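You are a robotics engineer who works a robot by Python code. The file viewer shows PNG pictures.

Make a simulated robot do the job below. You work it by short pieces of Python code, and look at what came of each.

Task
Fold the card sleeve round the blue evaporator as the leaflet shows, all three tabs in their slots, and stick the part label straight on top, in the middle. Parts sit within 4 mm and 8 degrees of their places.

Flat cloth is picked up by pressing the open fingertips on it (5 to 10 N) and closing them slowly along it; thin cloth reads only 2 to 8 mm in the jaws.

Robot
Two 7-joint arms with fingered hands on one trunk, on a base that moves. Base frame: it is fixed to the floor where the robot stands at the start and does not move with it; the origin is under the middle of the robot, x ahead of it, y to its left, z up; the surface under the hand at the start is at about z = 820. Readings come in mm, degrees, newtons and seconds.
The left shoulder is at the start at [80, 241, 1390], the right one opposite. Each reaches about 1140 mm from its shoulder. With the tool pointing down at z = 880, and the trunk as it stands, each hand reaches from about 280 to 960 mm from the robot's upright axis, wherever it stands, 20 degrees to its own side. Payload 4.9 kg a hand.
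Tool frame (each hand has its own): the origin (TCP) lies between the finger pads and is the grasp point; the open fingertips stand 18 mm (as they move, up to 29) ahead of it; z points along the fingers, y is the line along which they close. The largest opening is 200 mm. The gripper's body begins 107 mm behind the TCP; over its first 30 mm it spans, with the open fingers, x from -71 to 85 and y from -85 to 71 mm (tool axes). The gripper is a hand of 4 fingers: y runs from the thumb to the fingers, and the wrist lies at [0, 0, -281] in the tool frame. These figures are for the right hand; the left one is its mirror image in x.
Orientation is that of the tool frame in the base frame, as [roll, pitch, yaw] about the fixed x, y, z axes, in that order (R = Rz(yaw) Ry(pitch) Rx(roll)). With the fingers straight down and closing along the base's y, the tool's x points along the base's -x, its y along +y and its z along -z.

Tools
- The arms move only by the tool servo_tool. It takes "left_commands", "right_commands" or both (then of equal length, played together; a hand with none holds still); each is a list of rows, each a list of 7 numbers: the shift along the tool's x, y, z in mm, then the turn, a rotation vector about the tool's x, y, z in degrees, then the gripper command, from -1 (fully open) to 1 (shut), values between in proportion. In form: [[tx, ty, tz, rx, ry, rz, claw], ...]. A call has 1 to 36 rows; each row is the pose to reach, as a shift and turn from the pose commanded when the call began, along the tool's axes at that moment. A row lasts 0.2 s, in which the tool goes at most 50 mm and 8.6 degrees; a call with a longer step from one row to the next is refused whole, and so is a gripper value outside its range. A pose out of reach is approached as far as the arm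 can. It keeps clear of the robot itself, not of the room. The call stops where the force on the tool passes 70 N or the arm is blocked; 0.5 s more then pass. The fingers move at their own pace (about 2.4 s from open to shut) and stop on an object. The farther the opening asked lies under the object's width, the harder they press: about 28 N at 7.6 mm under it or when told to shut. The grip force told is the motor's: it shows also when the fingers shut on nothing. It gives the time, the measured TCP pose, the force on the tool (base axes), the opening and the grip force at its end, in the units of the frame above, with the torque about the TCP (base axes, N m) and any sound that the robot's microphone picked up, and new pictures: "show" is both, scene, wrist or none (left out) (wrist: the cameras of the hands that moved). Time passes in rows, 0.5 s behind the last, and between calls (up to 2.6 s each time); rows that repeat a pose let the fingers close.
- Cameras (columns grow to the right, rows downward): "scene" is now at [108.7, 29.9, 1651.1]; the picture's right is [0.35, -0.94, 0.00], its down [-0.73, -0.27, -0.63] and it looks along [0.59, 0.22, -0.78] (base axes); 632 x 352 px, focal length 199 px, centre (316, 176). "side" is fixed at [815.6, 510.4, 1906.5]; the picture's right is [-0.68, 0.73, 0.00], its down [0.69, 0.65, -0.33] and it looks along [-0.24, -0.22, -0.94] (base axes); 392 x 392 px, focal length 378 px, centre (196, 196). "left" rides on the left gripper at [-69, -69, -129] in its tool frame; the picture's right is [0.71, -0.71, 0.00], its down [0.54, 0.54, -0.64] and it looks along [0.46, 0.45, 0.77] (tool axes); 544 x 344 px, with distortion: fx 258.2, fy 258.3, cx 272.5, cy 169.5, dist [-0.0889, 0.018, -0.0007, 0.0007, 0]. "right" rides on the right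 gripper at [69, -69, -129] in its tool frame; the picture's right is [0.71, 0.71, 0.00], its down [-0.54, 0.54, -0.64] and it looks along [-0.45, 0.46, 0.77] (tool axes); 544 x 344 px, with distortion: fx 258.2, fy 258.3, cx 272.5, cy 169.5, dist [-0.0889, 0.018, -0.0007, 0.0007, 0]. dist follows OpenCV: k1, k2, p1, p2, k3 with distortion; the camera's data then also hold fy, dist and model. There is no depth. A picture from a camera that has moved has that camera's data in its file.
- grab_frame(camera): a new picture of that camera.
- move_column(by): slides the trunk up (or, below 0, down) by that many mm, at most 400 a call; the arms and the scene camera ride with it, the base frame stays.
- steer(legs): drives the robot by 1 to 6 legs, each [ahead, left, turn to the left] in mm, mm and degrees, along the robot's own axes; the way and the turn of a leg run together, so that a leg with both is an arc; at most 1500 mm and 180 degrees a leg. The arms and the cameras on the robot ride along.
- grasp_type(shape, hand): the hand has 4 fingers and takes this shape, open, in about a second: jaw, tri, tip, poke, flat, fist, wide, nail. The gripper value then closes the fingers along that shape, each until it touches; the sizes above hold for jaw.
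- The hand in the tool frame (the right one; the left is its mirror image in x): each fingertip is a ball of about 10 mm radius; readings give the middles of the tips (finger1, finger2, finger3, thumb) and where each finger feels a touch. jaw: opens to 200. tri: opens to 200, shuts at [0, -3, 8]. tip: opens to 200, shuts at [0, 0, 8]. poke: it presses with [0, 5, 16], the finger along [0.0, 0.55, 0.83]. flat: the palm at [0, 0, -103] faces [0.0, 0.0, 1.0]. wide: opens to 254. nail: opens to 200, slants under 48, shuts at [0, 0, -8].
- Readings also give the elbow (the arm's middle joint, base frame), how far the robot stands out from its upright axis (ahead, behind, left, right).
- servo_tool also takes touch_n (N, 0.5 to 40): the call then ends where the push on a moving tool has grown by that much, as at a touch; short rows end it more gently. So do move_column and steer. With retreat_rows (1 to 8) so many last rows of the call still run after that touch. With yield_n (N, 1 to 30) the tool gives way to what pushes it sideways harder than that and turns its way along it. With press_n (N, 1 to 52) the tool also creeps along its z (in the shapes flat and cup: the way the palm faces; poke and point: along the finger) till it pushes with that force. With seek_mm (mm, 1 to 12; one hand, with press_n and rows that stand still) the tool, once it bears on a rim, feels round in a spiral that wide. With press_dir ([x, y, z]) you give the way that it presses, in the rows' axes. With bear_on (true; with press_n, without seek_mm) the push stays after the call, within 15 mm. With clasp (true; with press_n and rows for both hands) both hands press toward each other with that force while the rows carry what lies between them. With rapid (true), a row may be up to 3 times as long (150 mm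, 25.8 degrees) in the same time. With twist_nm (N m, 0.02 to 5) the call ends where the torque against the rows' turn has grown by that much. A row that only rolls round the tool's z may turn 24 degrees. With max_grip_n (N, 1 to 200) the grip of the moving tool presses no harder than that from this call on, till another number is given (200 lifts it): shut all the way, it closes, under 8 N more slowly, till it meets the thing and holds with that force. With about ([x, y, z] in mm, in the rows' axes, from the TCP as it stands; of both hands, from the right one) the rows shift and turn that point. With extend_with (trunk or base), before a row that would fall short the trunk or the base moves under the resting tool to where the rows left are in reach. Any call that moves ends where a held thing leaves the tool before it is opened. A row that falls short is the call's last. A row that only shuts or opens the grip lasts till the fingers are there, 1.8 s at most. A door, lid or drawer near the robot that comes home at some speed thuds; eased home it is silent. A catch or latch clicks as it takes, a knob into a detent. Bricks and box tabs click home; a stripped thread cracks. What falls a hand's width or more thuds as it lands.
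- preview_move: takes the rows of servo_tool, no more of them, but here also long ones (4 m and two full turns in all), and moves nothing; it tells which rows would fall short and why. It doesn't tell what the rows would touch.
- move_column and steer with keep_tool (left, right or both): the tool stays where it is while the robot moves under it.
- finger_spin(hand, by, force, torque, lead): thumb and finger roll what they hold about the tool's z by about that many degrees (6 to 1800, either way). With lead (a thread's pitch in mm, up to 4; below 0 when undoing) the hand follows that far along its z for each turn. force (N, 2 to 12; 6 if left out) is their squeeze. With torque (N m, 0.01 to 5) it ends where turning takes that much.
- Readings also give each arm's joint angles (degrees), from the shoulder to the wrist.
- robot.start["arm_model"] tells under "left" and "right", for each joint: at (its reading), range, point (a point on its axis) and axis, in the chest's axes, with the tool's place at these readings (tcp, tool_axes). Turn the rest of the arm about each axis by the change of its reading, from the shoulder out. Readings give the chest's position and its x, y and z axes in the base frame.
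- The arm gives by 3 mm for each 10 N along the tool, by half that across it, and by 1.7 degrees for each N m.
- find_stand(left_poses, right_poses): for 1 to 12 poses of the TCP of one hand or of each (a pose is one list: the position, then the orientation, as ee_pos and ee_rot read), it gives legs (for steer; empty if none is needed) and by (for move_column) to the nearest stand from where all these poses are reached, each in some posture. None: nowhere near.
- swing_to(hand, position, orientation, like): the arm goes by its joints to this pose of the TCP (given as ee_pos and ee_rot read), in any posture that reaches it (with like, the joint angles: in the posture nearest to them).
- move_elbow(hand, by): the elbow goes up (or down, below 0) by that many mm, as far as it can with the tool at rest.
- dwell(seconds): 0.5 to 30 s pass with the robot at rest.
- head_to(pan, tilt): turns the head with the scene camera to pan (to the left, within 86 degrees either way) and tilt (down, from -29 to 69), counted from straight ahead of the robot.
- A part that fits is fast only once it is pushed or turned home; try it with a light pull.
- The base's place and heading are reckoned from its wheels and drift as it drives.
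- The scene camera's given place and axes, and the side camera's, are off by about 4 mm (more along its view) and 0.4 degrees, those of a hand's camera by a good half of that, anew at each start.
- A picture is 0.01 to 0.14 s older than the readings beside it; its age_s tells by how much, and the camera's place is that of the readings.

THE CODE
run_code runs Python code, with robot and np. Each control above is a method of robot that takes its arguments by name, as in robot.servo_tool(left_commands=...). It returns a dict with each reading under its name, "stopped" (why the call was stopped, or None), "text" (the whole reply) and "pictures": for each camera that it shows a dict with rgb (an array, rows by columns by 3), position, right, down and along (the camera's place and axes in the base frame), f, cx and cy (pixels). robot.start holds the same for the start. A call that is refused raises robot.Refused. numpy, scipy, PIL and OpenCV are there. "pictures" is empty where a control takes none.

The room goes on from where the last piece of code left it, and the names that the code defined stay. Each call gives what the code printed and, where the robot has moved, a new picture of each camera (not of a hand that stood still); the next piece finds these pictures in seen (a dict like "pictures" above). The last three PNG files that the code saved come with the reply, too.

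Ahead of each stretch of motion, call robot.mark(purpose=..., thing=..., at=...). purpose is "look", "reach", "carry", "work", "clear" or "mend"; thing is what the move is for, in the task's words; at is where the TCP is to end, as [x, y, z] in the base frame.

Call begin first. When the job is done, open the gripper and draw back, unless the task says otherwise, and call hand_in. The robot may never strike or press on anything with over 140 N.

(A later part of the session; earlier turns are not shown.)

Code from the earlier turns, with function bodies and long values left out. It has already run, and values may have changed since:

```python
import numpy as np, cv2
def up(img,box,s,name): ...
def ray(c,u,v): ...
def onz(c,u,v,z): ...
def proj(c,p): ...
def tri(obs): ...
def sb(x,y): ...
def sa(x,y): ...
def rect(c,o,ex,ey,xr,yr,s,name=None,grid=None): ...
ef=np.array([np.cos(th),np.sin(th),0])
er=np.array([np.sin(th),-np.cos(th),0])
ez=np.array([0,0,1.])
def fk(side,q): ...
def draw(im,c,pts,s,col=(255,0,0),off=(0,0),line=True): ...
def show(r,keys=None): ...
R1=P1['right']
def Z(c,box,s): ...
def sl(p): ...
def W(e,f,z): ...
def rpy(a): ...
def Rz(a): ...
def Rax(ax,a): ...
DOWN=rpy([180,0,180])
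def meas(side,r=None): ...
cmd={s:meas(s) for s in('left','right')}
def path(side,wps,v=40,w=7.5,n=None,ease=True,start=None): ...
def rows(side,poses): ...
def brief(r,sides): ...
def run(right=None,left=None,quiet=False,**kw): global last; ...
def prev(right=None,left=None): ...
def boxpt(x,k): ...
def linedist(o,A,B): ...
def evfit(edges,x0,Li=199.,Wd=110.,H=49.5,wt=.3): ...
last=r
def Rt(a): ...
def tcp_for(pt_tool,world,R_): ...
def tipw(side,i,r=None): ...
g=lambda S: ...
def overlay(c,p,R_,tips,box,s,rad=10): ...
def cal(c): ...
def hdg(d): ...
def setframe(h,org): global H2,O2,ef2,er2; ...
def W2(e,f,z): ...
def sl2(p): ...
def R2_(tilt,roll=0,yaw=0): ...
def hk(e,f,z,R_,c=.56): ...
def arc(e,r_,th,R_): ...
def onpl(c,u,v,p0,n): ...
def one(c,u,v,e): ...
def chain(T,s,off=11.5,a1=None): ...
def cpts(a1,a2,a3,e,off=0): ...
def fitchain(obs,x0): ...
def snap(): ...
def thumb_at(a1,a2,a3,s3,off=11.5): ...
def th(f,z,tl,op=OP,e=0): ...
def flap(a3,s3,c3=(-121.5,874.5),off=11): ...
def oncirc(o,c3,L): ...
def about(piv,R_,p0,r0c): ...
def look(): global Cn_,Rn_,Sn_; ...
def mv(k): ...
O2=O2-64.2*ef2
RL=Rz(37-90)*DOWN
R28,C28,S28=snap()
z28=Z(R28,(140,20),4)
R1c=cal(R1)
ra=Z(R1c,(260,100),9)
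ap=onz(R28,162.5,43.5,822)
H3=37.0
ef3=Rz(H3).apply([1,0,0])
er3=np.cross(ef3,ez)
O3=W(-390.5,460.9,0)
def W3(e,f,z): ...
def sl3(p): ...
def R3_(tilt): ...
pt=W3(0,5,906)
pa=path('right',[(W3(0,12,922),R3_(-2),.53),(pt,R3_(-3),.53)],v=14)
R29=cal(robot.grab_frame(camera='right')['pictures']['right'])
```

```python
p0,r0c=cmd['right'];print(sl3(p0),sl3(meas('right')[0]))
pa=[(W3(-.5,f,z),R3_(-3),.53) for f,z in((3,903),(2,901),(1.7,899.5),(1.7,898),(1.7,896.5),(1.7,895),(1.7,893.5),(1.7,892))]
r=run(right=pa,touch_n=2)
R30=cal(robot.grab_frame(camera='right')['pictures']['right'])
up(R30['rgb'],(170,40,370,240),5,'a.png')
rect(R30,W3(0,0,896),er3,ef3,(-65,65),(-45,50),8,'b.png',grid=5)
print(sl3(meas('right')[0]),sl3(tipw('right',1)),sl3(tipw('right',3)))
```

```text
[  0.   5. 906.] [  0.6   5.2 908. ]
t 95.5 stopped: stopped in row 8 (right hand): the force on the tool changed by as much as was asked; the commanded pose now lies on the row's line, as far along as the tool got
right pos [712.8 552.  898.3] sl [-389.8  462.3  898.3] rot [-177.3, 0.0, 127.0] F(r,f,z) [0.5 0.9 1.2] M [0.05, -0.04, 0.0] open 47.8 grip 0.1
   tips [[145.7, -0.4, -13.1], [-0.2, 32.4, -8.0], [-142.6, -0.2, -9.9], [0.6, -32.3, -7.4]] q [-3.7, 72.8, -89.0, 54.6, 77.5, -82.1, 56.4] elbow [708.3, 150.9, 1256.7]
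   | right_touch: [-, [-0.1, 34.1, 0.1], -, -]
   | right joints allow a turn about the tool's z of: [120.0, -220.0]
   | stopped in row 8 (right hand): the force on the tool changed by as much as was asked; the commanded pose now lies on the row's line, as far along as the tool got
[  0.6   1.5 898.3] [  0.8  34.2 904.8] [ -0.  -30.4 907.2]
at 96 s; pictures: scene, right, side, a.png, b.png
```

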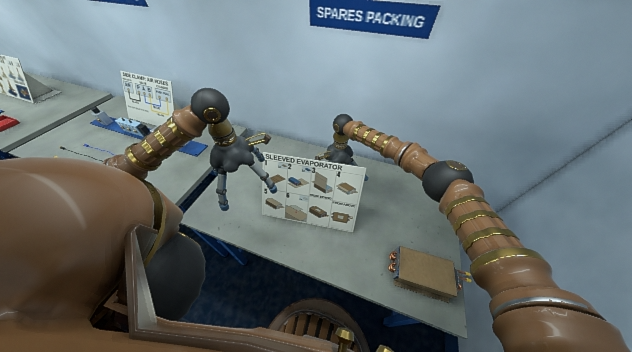

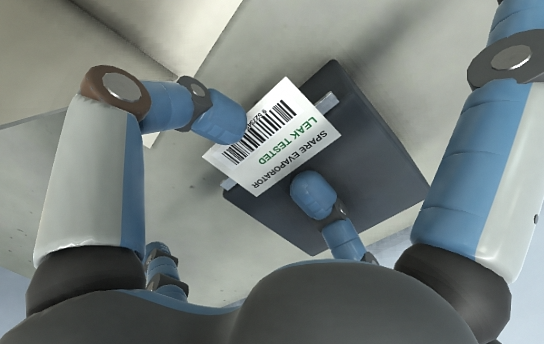

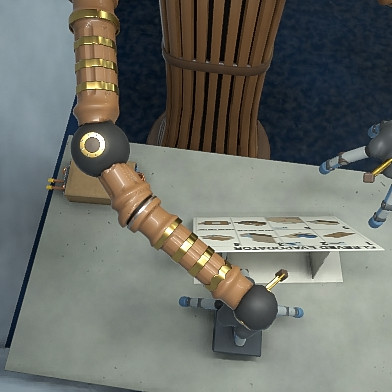

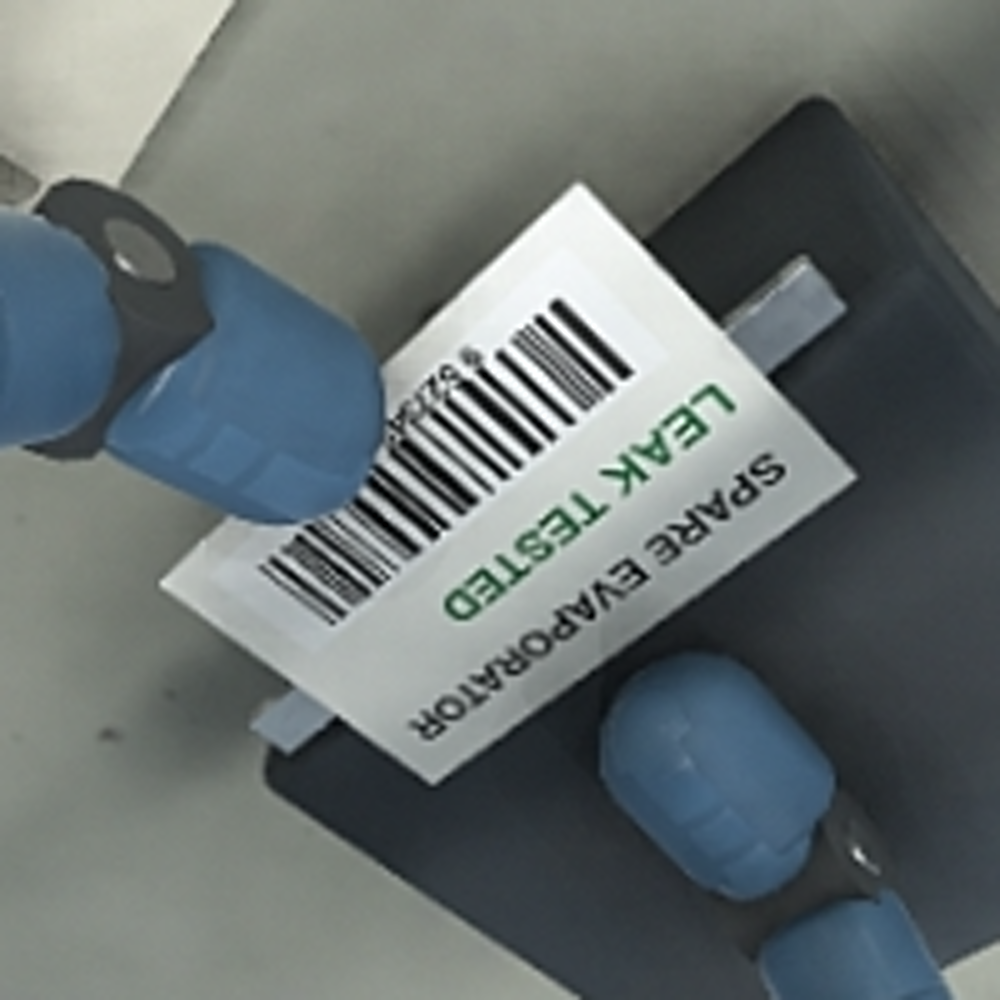

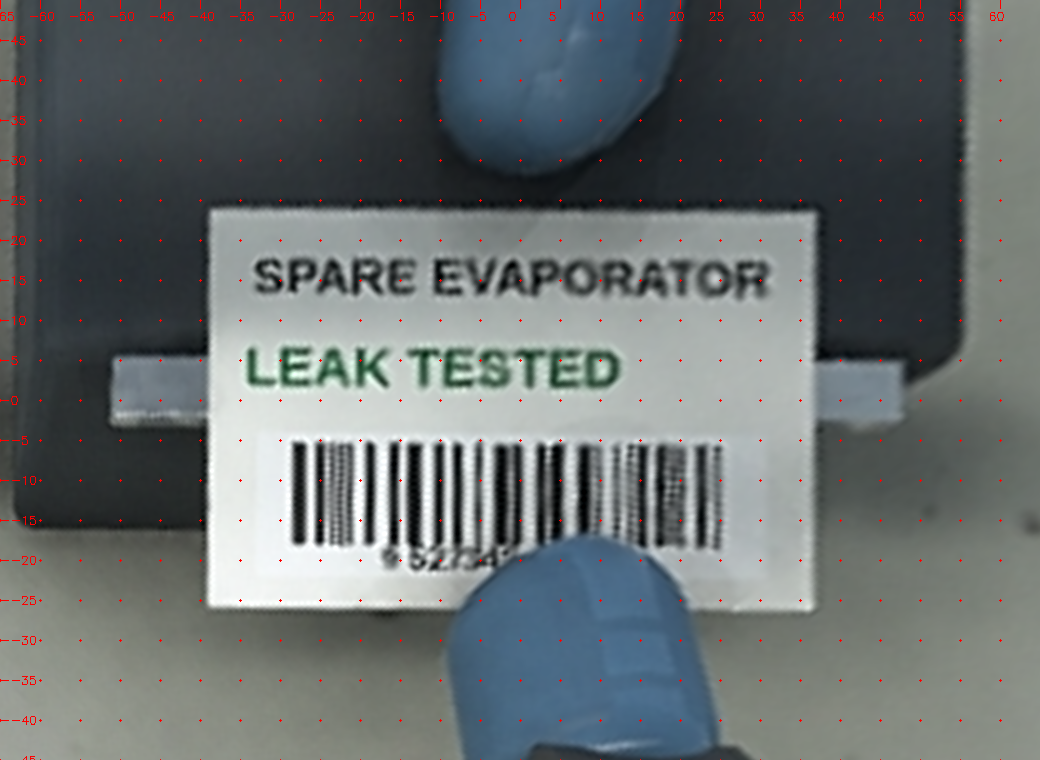

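```python
p0,r0c=cmd['right'];piv=p0+r0c.apply([0,30,1.5])
pa=[]
for d,a in((1.5,0),(3,.5),(3.8,1.8),(3.8,3.2),(3.8,4.1),(3.8,4.1)):
    q,R_=about(piv,Rax(er3,a),p0,r0c);pa.append((q-d*ef3-1.0*er3*min(1,d/3),R_,.53))
r=run(right=pa,press_n=2.5)
R31=cal(robot.grab_frame(camera='right')['pictures']['right'])
up(R31['rgb'],(170,40,370,240),5,'a.png')
rect(R31,W3(0,0,896),er3,ef3,(-65,65),(-45,50),8,'b.png',grid=5)
print(sl3(meas('right')[0]),sl3(tipw('right',1)),sl3(tipw('right',3)))
```

```text
t 96.9 stopped: None
right pos [709.4 551.3 896.8] sl [-391.6  459.4  896.8] rot [178.9, 0.0, 126.8] F(r,f,z) [0.2 1.3 2.5] M [0.04, -0.02, 0.0] open 48.9 grip 0.0
   tips [[145.7, -0.4, -13.1], [0.4, 32.5, -7.3], [-142.6, -0.2, -9.9], [0.0, -33.4, -6.9]] q [-1.5, 72.5, -90.4, 60.6, 73.8, -80.5, 61.0] elbow [718.2, 134.2, 1255.2]
   | right_touch: [-, [0.6, 26.9, 1.5], -, -]
   | right joints allow a turn about the tool's z of: [110.0, -230.0]
[ -0.9  -1.7 896.8] [ -1.2  30.7 904.7] [ -1.  -35.2 903.1]
at 97 s; pictures: scene, right, side, a.png, b.png
```

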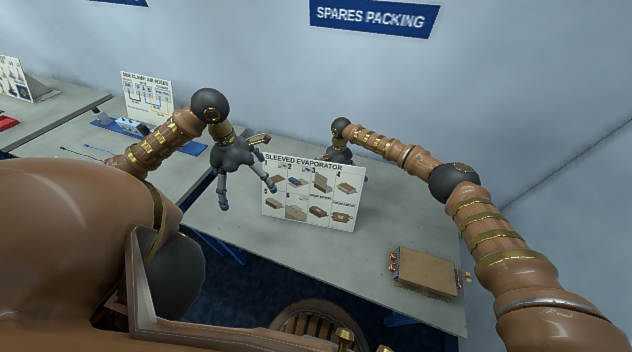

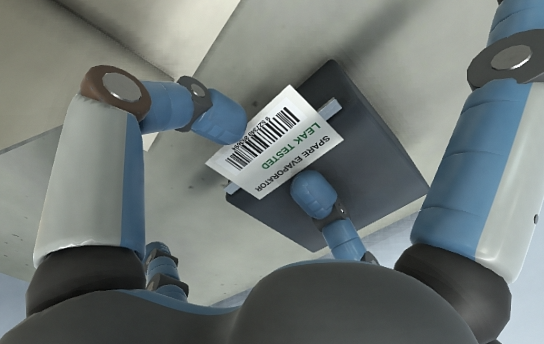

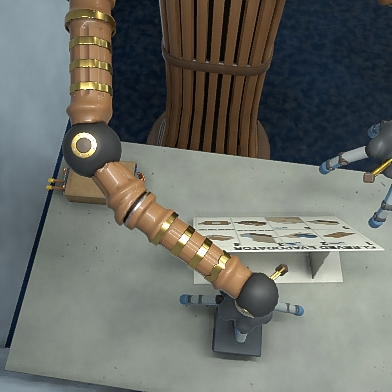

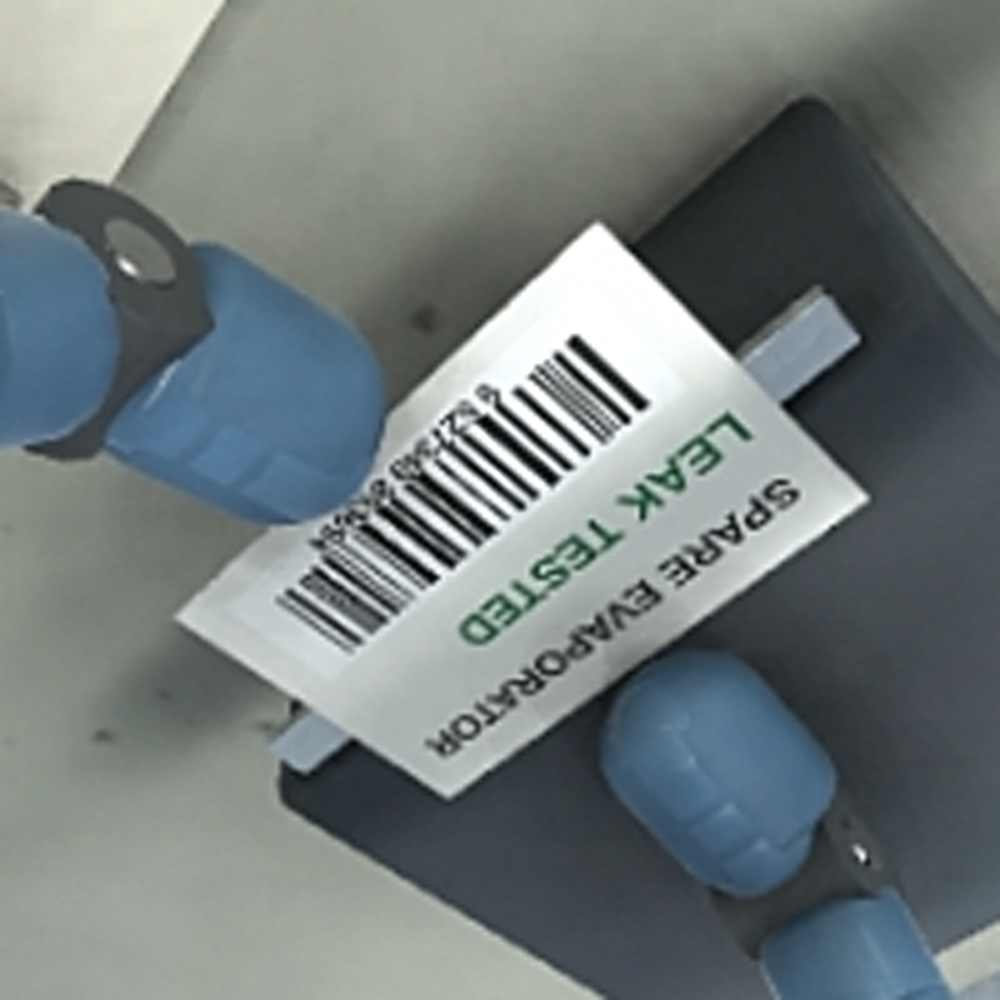

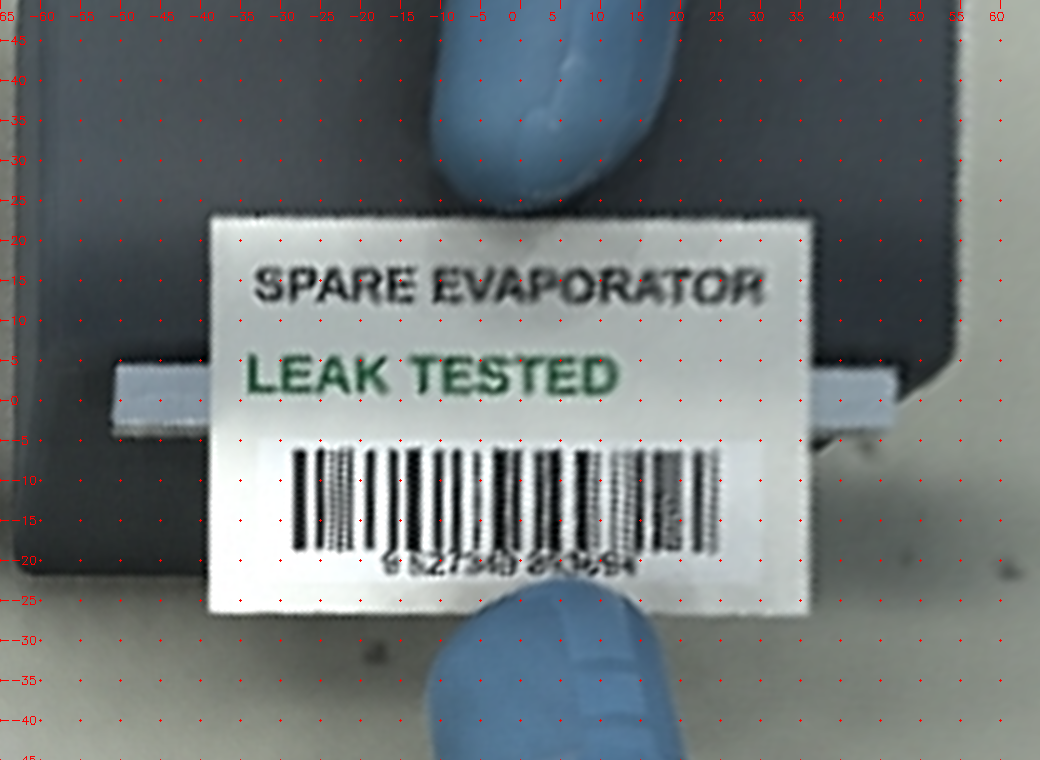

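```python
p0,r0c=cmd['right']
r=run(right=[(p0,r0c,.62),(p0,r0c,.64),(p0,r0c,.64),(p0,r0c,.64)],press_n=2.5,max_grip_n=5)
R32=cal(robot.grab_frame(camera='right')['pictures']['right'])
up(R32['rgb'],(170,40,370,240),5,'a.png')
rect(R32,W3(0,0,896),er3,ef3,(-65,65),(-45,50),8,'b.png',grid=5)
print(sl3(meas('right')[0]),sl3(tipw('right',1)),sl3(tipw('right',3)))
```

```text
t 98.4 stopped: None
right pos [708.8 550.5 895.7] sl [-391.5  458.4  895.7] rot [179.0, 0.0, 126.8] F(r,f,z) [ 0.2 -0.1  0.2] M [-0.01, 0.03, -0.01] open 39.6 grip 5.0
   tips [[126.0, -0.4, 1.4], [0.0, 30.2, -9.1], [-127.0, 0.6, 1.8], [0.2, -27.1, -8.0]] q [-1.5, 72.4, -90.4, 60.5, 73.9, -80.5, 60.8] elbow [718.0, 132.8, 1254.7]
   | left_mean force: [0.14, 0.19, -0.18]
   | right_mean force: [0.94, 0.75, 1.35]
   | right_touch: [-, [0.1, 25.9, -0.1], -, [-1.3, -23.3, -0.2]]
   | right joints allow a turn about the tool's z of: [110.0, -230.0]
[ -0.6  -2.6 895.7] [ -0.5  27.4 905.3] [ -0.9 -29.9 903.2]
at 98 s; pictures: scene, right, side, a.png, b.png
```

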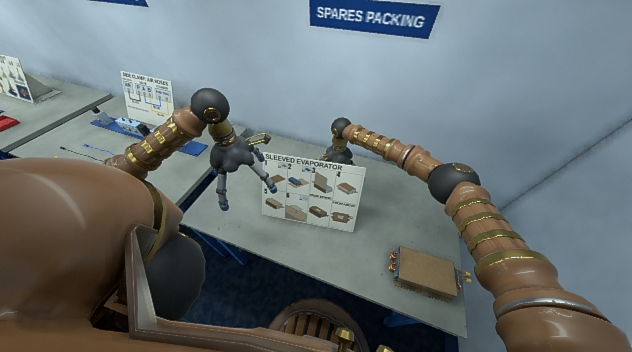

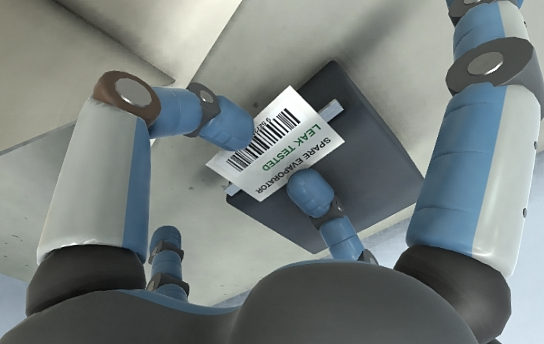

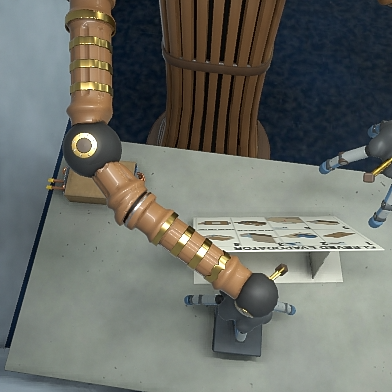

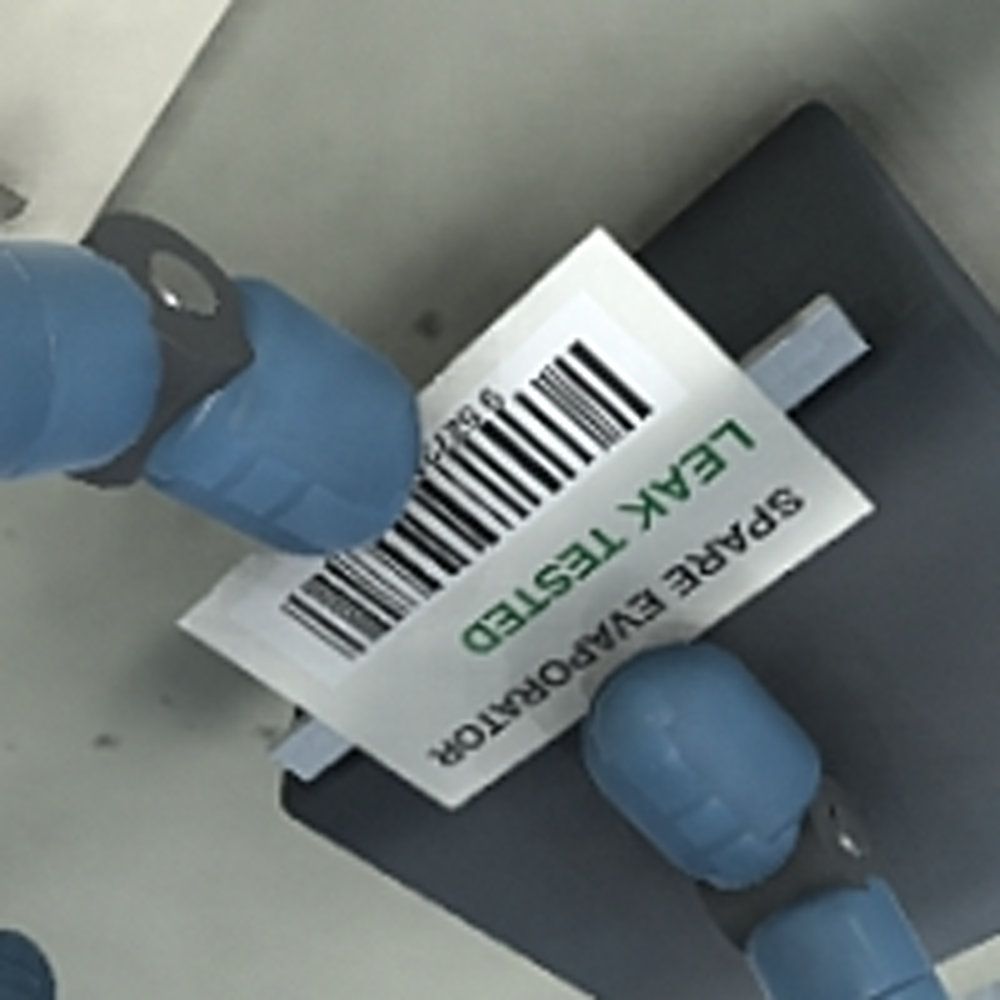

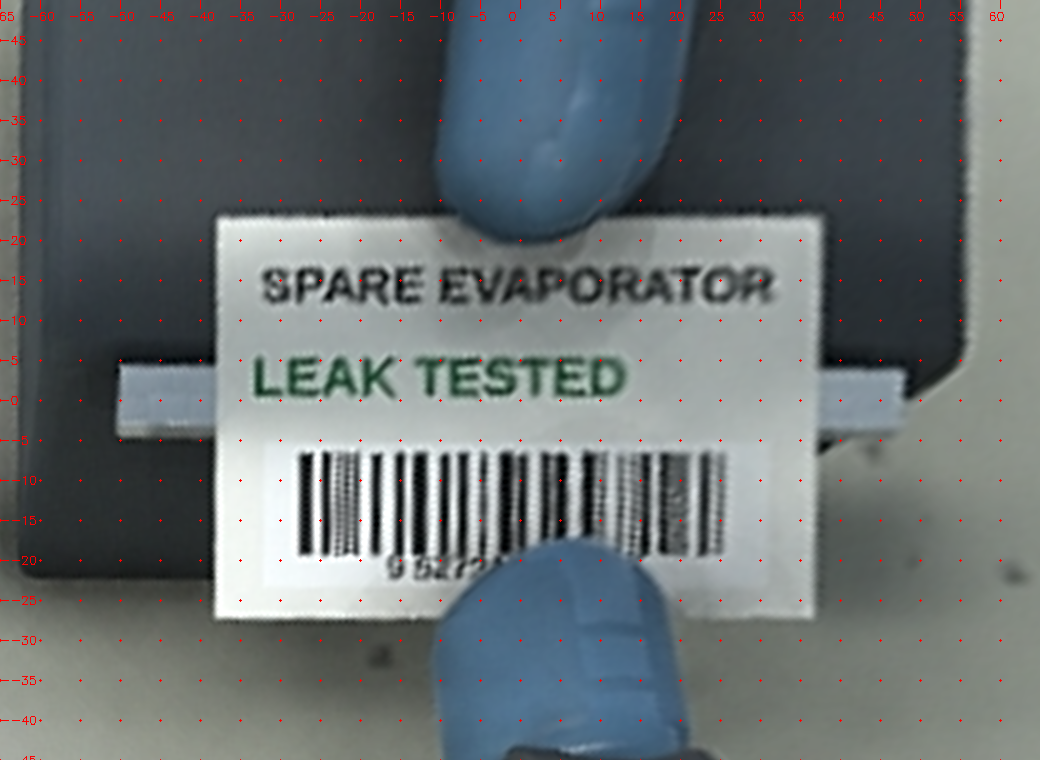

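```python
p0,r0c=cmd['right']
robot.mark(purpose='carry',thing='part label',at=[float(x) for x in W2(0,0,878)])
r=run(right=[(p0+z*ez+f*ef3,r0c,.64) for z,f in((2,0),(5,0),(9,0),(15,1),(22,4))])
R33=cal(robot.grab_frame(camera='right')['pictures']['right'])
up(R33['rgb'],(170,40,370,240),5,'a.png')
```

```text
t 99.9 stopped: None
right pos [712.  552.5 917.2] sl [-390.7  462.1  917.2] rot [179.0, 0.0, 126.8] F(r,f,z) [-0.1 -0.3  0. ] M [0.0, -0.02, 0.01] open 39.4 grip 4.7
   tips [[120.8, 0.2, 2.6], [0.0, 30.2, -9.1], [-122.8, 0.3, 3.2], [0.2, -27.1, -8.0]] q [-1.2, 73.6, -89.3, 61.3, 74.3, -82.2, 60.9] elbow [721.9, 134.4, 1263.2]
   | right_touch: [-, [-0.3, 26.2, 0.4], -, [0.1, -23.0, 0.7]]
   | right joints allow a turn about the tool's z of: [110.0, -230.0]
at 100 s; pictures: scene, right, side, a.png
```

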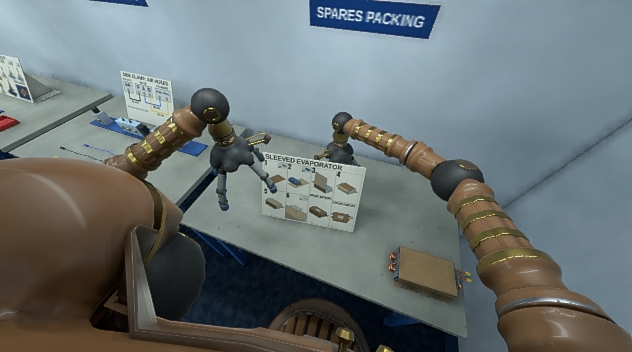

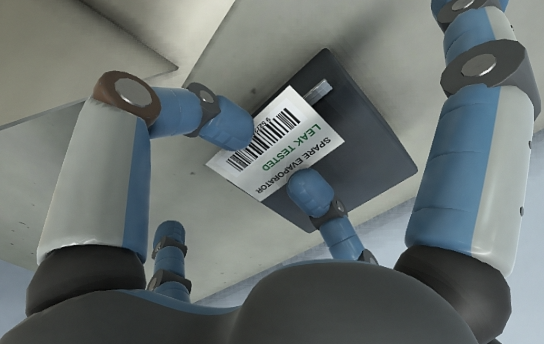

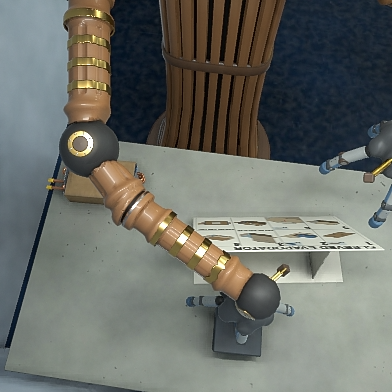

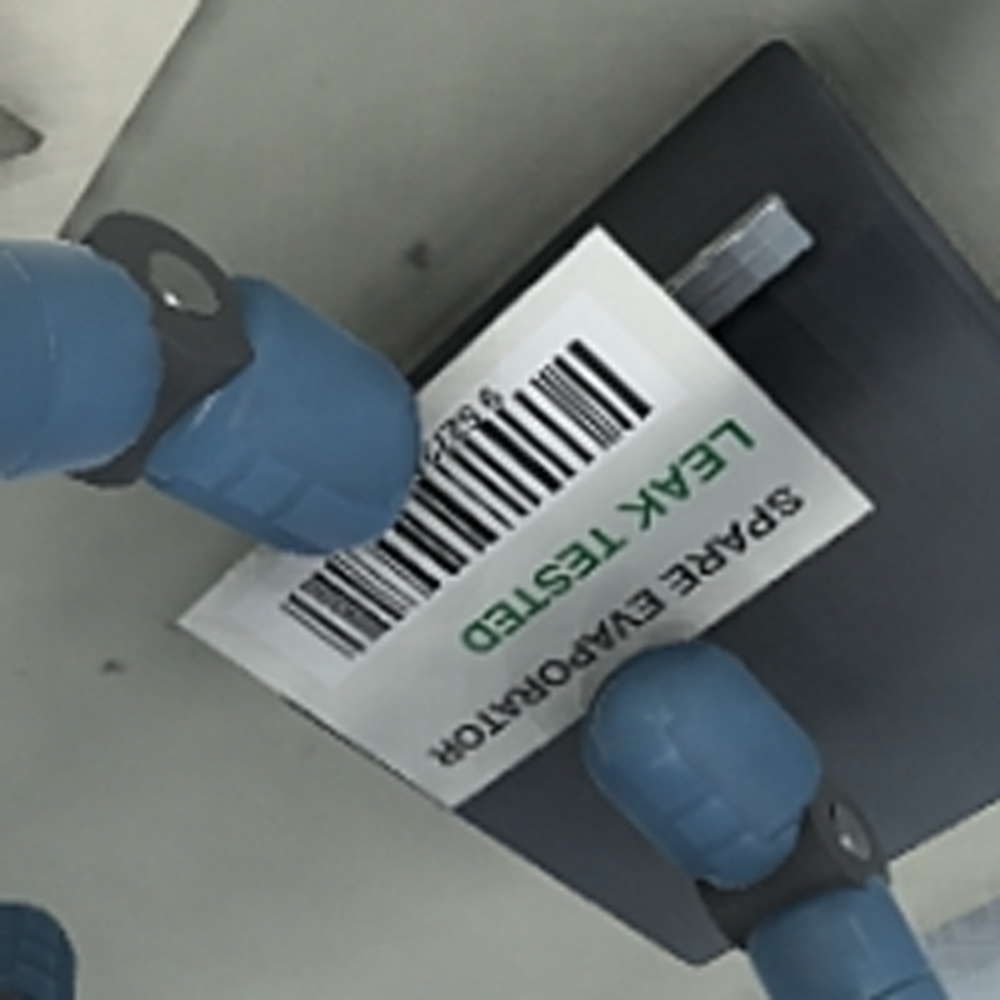

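```python
Rtop=R2_(1.0)
pt=W2(0,0,905)
pa=path('right',[(W(-375,490,942),None,None),(W(-260,498,955),None,None),(W(-135,450,960),None,None),(W(-60,300,950),Rtop,None),(W2(0,40,922),Rtop,None),(pt,Rtop,None)],v=38)
print(len(pa))
r=run(right=pa+[pa[-1]])
R34=cal(robot.grab_frame(camera='right')['pictures']['right'])
up(R34['rgb'],(30,0,480,290),2.6,'a.png')
rect(R34,W2(0,0,877.5),er2,ef2,(-130,150),(-80,80),4,'b.png',grid=10)
print(sl2(meas('right')[0]))
```

```text
19
t 103.1 stopped: stopped in row 14 (right hand): the held thing left the tool; the commanded pose is now the measured one
right pos [831.2 210.6 948.4] sl [-61.9 310.3 948.4] rot [178.5, 0.0, 127.4] F(r,f,z) [ 0.3  0.  -0.2] M [-0.04, -0.01, -0.05] open 35.1 grip 0.1
   tips [[144.7, -0.3, -11.7], [0.7, 28.4, -7.5], [-144.6, 0.0, -11.8], [0.2, -26.8, -7.7]] q [48.6, 73.7, -97.5, 108.2, 70.7, -87.1, 58.0] elbow [820.0, -213.9, 1255.4]
   | right joints allow a turn about the tool's z of: [130.0, -230.0]
   | stopped in row 14 (right hand): the held thing left the tool; the commanded pose is now the measured one
[-77.3 214.2 948.4]
at 103 s; pictures: scene, right, side, a.png, b.png
```

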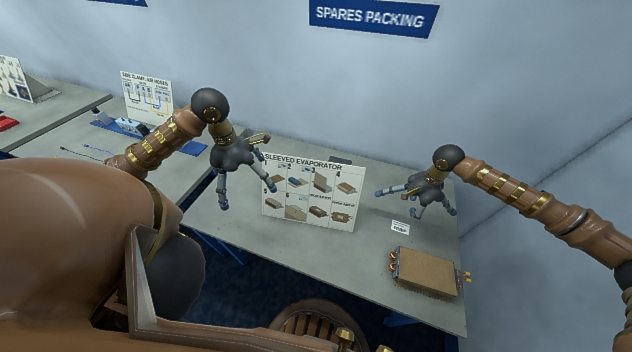

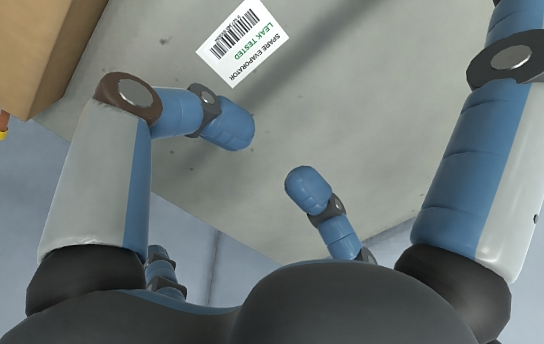

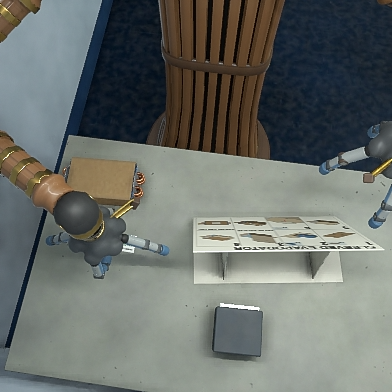

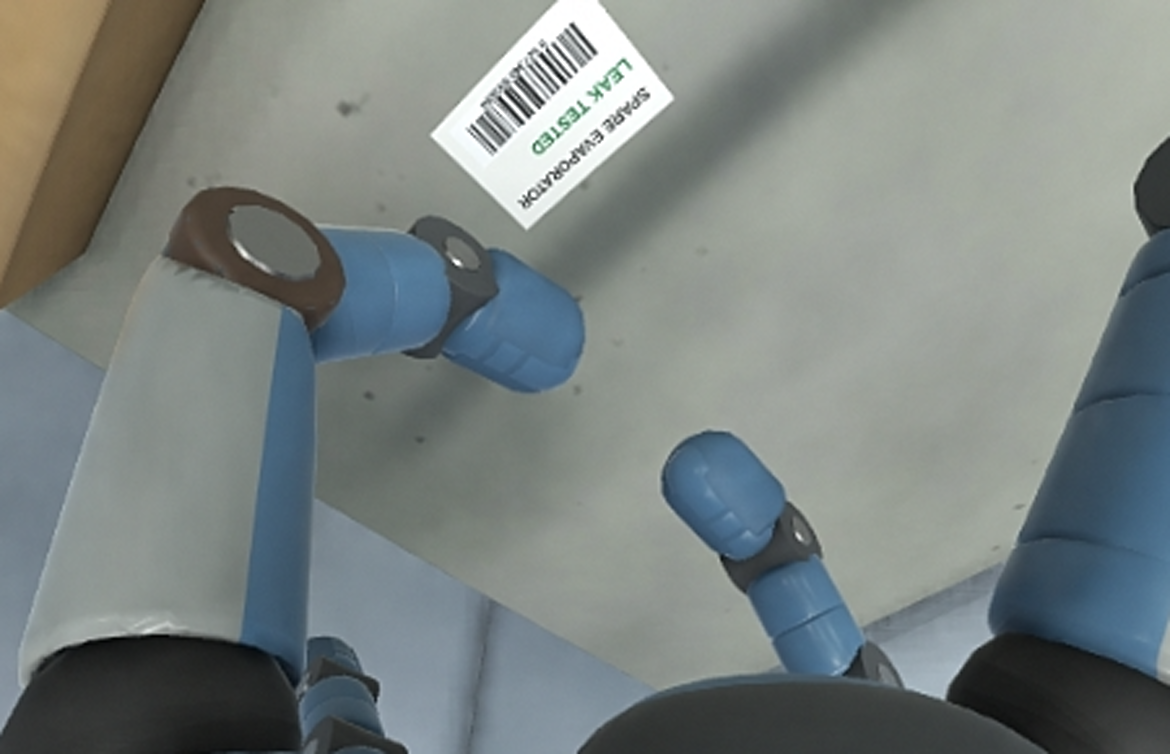

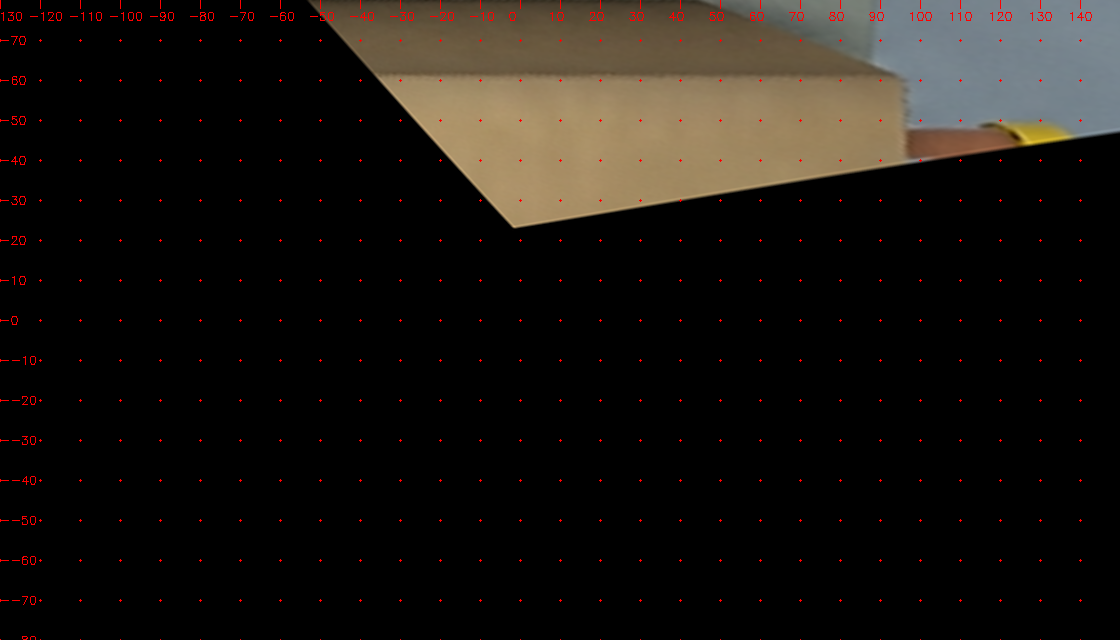

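```python
R34=cal(robot.grab_frame(camera='right')['pictures']['right'])
up(R34['rgb'],(185,0,305,100),9,'a.png')
c34=Z(R34,(30,0),2.6)
A_,B_,C_=[onz(*c34(*uv),820.5) for uv in((430,134),(527,229),(675,98))]
print(sl2(A_),sl2(B_),sl2(C_),np.linalg.norm(A_-B_),np.linalg.norm(B_-C_),hdg(B_-A_),hdg(B_-C_)+90)
rect(R34,W2(0,0,820.5),er2,ef2,(-160,0),(110,250),6,'b.png',grid=10)
print(last['text'])
```

```text
[-43.3 144.7 820.5] [-39.5 194.4 820.5] [-114.9  200.4  820.5] 49.83943744409576 75.63155878869301 33.05597108287665 32.94039718822587
time_s: 103.1
left_ee_pos: [308.1, 584.8, 1109.1]
left_ee_rot: [-179.5, 0.0, -145.6]
left_wrist_force: [-0.1, -0.4, -1.0]
left_moment: [-0.03, 0.06, 0.0]
left_opening: 200.2
left_grasp_force: 0.1
left_shape: jaw
left_fingertips: [[-110.4, -0.4, 8.0], [0.5, 109.4, 7.9], [110.5, 0.1, 7.8], [0.4, -110.8, 8.4]]
left_joint angles: [-90.7, -66.5, 102.7, 139.5, 83.3, -115.3, 136.1]
left_elbow: [-72.7, 616.9, 1216.1]
right_ee_pos: [831.2, 210.6, 948.4]
right_ee_rot: [178.5, 0.0, 127.4]
right_wrist_force: [0.2, -0.2, -0.2]
right_moment: [-0.04, -0.01, -0.05]
right_opening: 35.1
right_grasp_force: 0.1
right_shape: nail
right_fingertips: [[144.7, -0.3, -11.7], [0.7, 28.4, -7.5], [-144.6, 0.0, -11.8], [0.2, -26.8, -7.7]]
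right_joint angles: [48.6, 73.7, -97.5, 108.2, 70.7, -87.1, 58.0]
right_elbow: [820.0, -213.9, 1255.4]
right joints allow a turn about the tool's z of: [130.0, -230.0]
trunk travel left (down, up): [-407.0, 433.0]
robot x, y, heading: [196.9, 3.6, 34.2]
stands out: [733.0, 300.0, 749.0, 613.0]
chest position: [198.5, 11.7, 1388.8]
chest axes: [[0.8254, 0.5645, -0.0049], [-0.5645, 0.8254, -0.0019], [0.0029, 0.0044, 1.0]]
head pan, tilt: [20.6, 50.7]
stopped in row 14 (right hand): the held thing left the tool; the commanded pose is now the measured one
at 103 s; pictures: a.png, b.png
```

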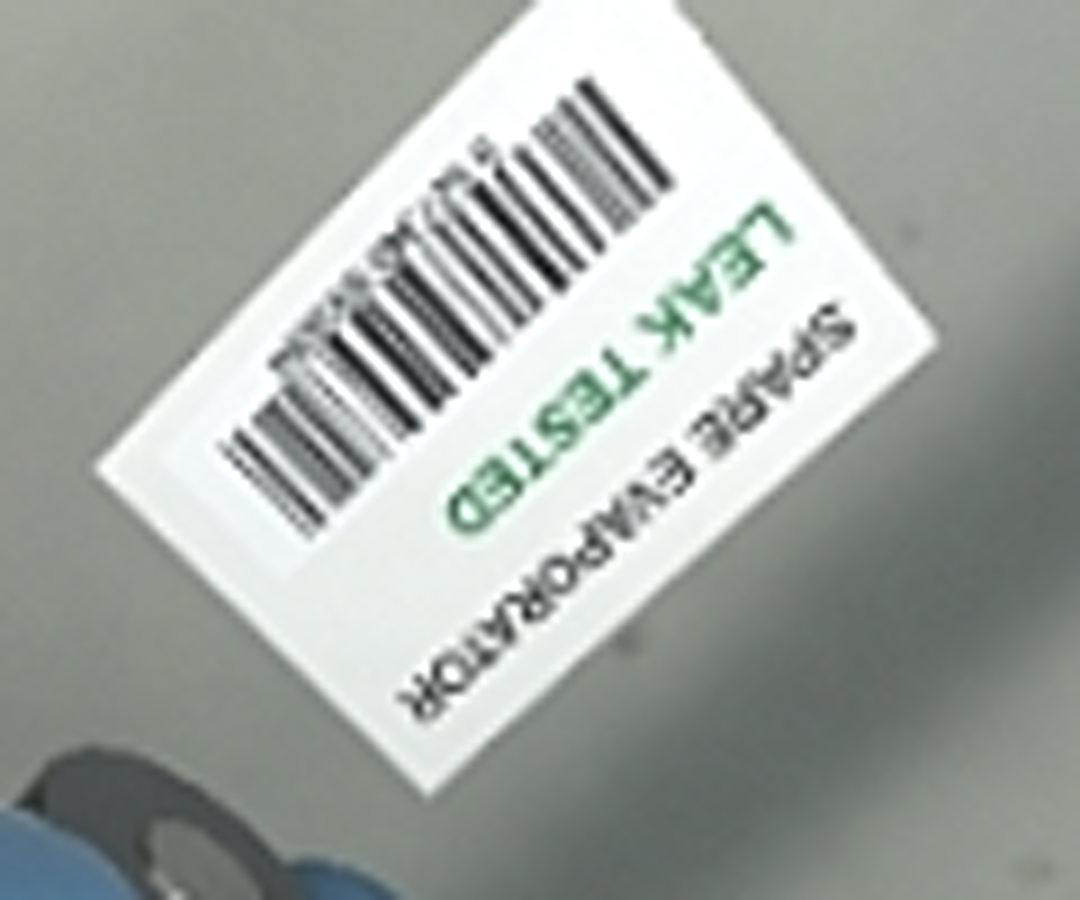

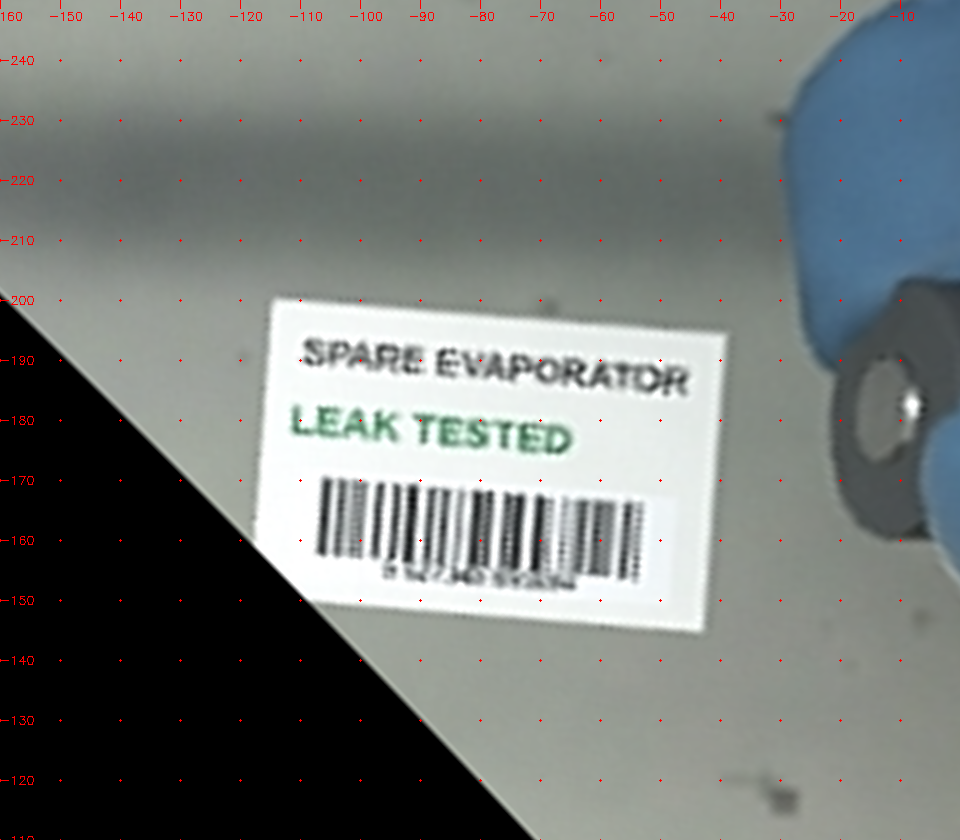

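```python
H3=33.0;ef3=Rz(H3).apply([1,0,0]);er3=np.cross(ef3,ez);O3=(A_+C_)/2*np.array([1,1,0])
pt=W3(0,4,829)
robot.mark(purpose='mend',thing='part label',at=[float(x) for x in W3(0,0,822)])
pa=path('right',[(W3(0,12,865),R3_(-2),.53),(pt,R3_(-3),.53)],v=28)
pa=[(p,R_,.53) for p,R_,c in pa]
r=run(right=pa+[pa[-1]],max_grip_n=10)
R35=cal(robot.grab_frame(camera='right')['pictures']['right'])
up(R35['rgb'],(170,40,370,240),5,'a.png')
rect(R35,W3(0,0,820.5),er3,ef3,(-65,65),(-45,50),8,'b.png',grid=5)
print(sl3(meas('right')[0]),sl3(tipw('right',1)),sl3(tipw('right',3)))
```

```text
t 104.7 stopped: None
right pos [801.4 188.4 830.2] sl [-66.7 273.4 830.2] rot [-177.2, -0.1, 123.3] F(r,f,z) [-0.6  0.6  0.3] M [0.02, -0.01, -0.04] open 47.4 grip 0.0
   tips [[146.1, 0.4, -14.3], [0.1, 33.2, -7.6], [-144.2, -0.5, -11.8], [-0.6, -32.9, -7.8]] q [49.4, 65.8, -105.8, 102.7, 65.0, -82.5, 59.8] elbow [795.0, -214.8, 1195.2]
   | right joints allow a turn about the tool's z of: [140.0, -240.0]
[  0.9   4.6 830.2] [  0.6  38.1 836.2] [  1.7 -27.9 839.6]
at 105 s; pictures: scene, right, side, a.png, b.png
```

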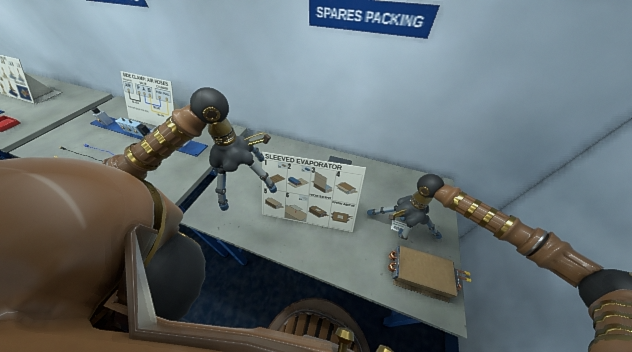

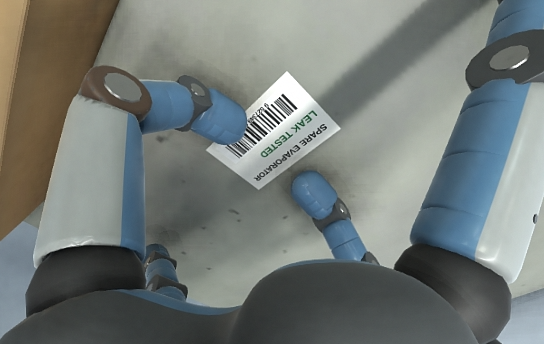

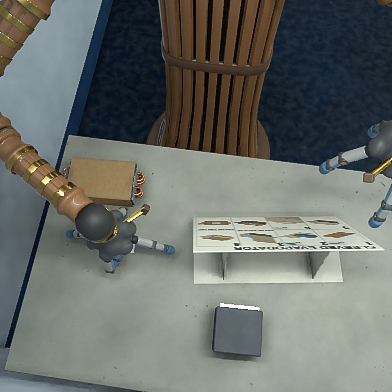

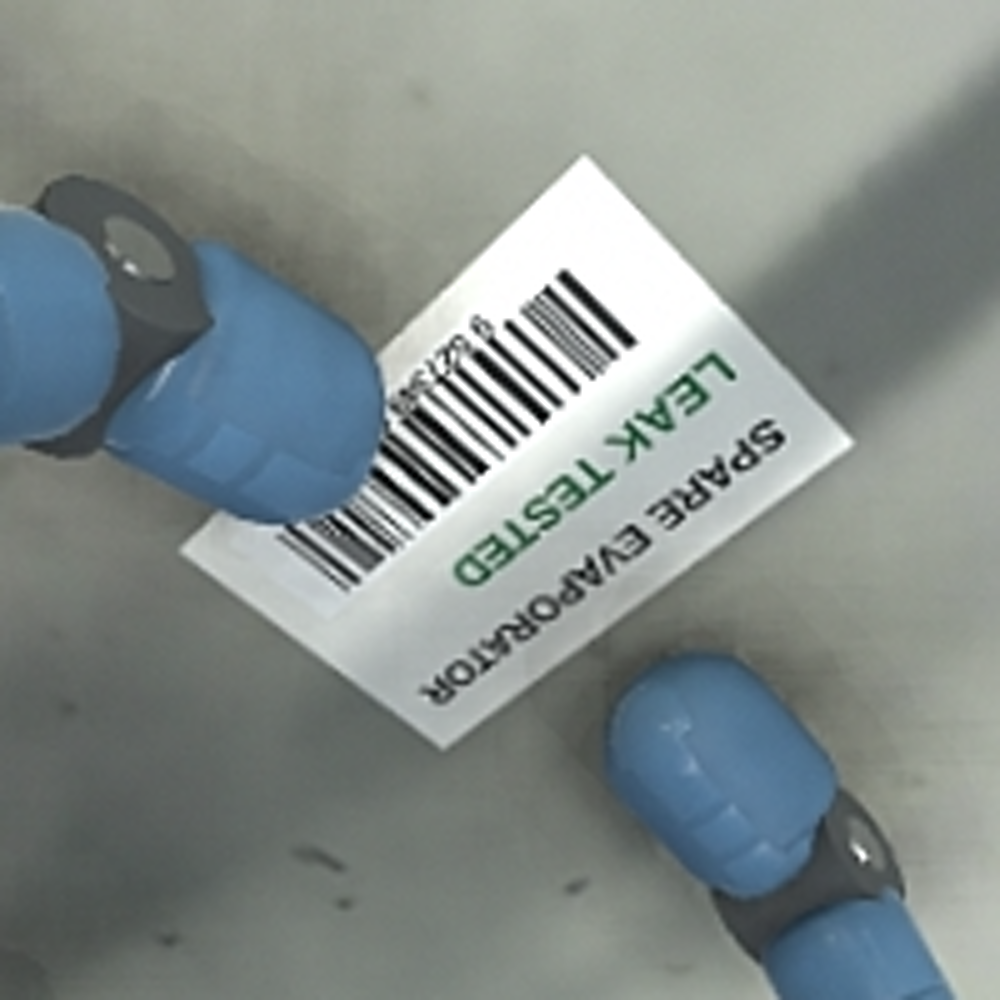

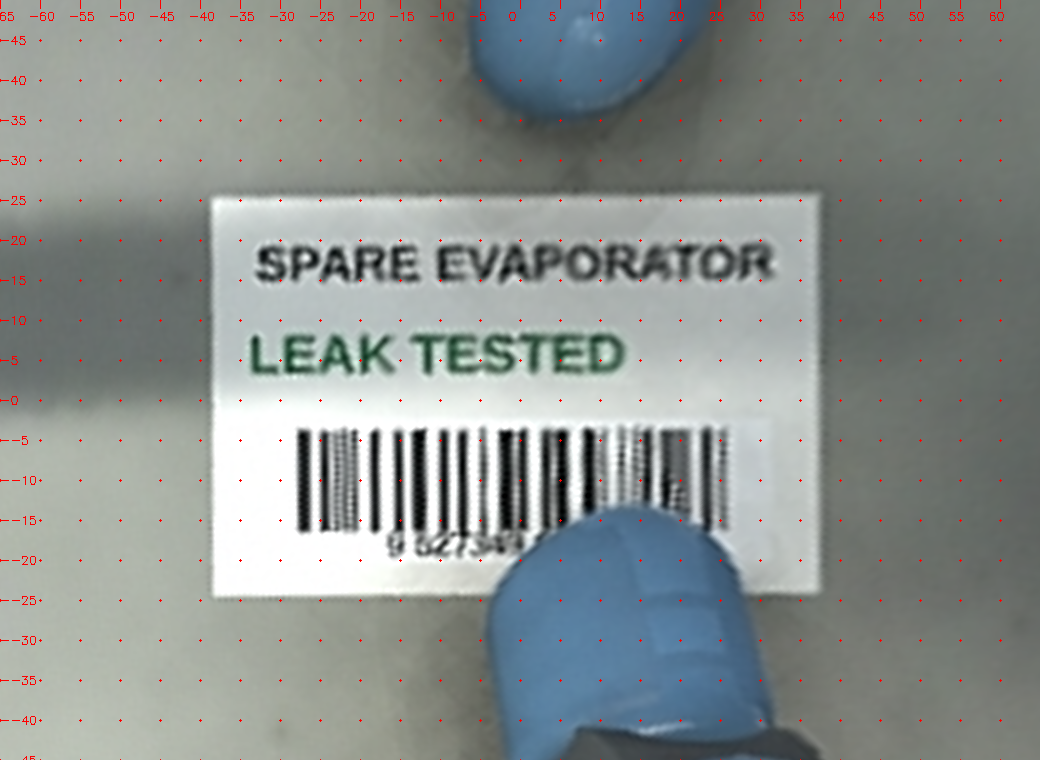

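```python
pa=[(W3(-1.2,f,z),R3_(-3),.53) for f,z in((3.2,826),(3,824),(3,822.5),(3,821),(3,819.5),(3,818),(3,816.5))]
r=run(right=pa,touch_n=2)
p0,r0c=cmd['right'];print(sl3(p0));piv=p0+r0c.apply([0,30,1.5])
dd=sl3(p0)[1]-0.2;de=sl3(p0)[0]+0.4;tl0=np.degrees(np.arcsin(r0c.apply([0,0,1])@ef3));print(tl0)
pa=[]
for k,m in((.45,0),(.85,.15),(1,.5),(1,.85),(1,1),(1,1)):
    q,R_=about(piv,Rax(er3,(0.2-tl0)*m),p0,r0c);pa.append((q-dd*k*ef3-de*k*er3,R_,.53))
r=run(right=pa,press_n=3)
R36=cal(robot.grab_frame(camera='right')['pictures']['right'])
up(R36['rgb'],(170,40,370,240),5,'a.png')
rect(R36,W3(0,0,820.5),er3,ef3,(-65,65),(-45,50),8,'b.png',grid=5)
print(sl3(meas('right')[0]),sl3(tipw('right',1)),sl3(tipw('right',3)))
```

```text
t 106.5 stopped: stopped in row 6 (right hand): the force on the tool changed by as much as was asked; the commanded pose now lies on the row's line, as far along as the tool got
right pos [798.9 190.6 823.3] sl [-70.  273.2 823.3] rot [-177.2, 0.0, 123.2] F(r,f,z) [ 0.2 -0.6  0.9] M [0.0, -0.04, 0.02] open 48.3 grip 0.0
   tips [[146.1, 0.4, -14.3], [0.1, 33.2, -7.6], [-144.2, -0.5, -11.8], [-0.6, -32.9, -7.8]] q [49.2, 65.1, -106.2, 102.2, 64.3, -82.1, 59.7] elbow [793.6, -210.3, 1191.3]
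   | right_touch: [-, [0.5, 33.6, 1.2], -, -]
   | right joints allow a turn about the tool's z of: [140.0, -240.0]
   | stopped in row 6 (right hand): the force on the tool changed by as much as was asked; the commanded pose now lies on the row's line, as far along as the tool got
[ -2.3   3.7 823.3]
-2.7999829278492103
t 107.9 stopped: None
right pos [796.5 185.5 822. ] sl [-68.  267.9 822. ] rot [179.7, 0.1, 123.3] F(r,f,z) [-0.1  0.4  2.2] M [0.04, 0.01, 0.02] open 47.5 grip 0.1
   tips [[146.1, 0.4, -14.3], [0.1, 33.2, -7.6], [-144.2, -0.5, -11.8], [-0.6, -32.9, -7.8]] q [51.0, 64.9, -107.6, 105.2, 60.5, -81.0, 61.6] elbow [793.5, -224.4, 1187.7]
   | right_touch: [-, [2.0, 28.2, 1.6], -, [1.0, -31.5, 1.9]]
   | right joints allow a turn about the tool's z of: [150.0, -240.0]
[  0.7  -1.1 822. ] [  0.4  32.  829.8] [  1.4 -34.1 829.6]
at 108 s; pictures: scene, right, side, a.png, b.png
```

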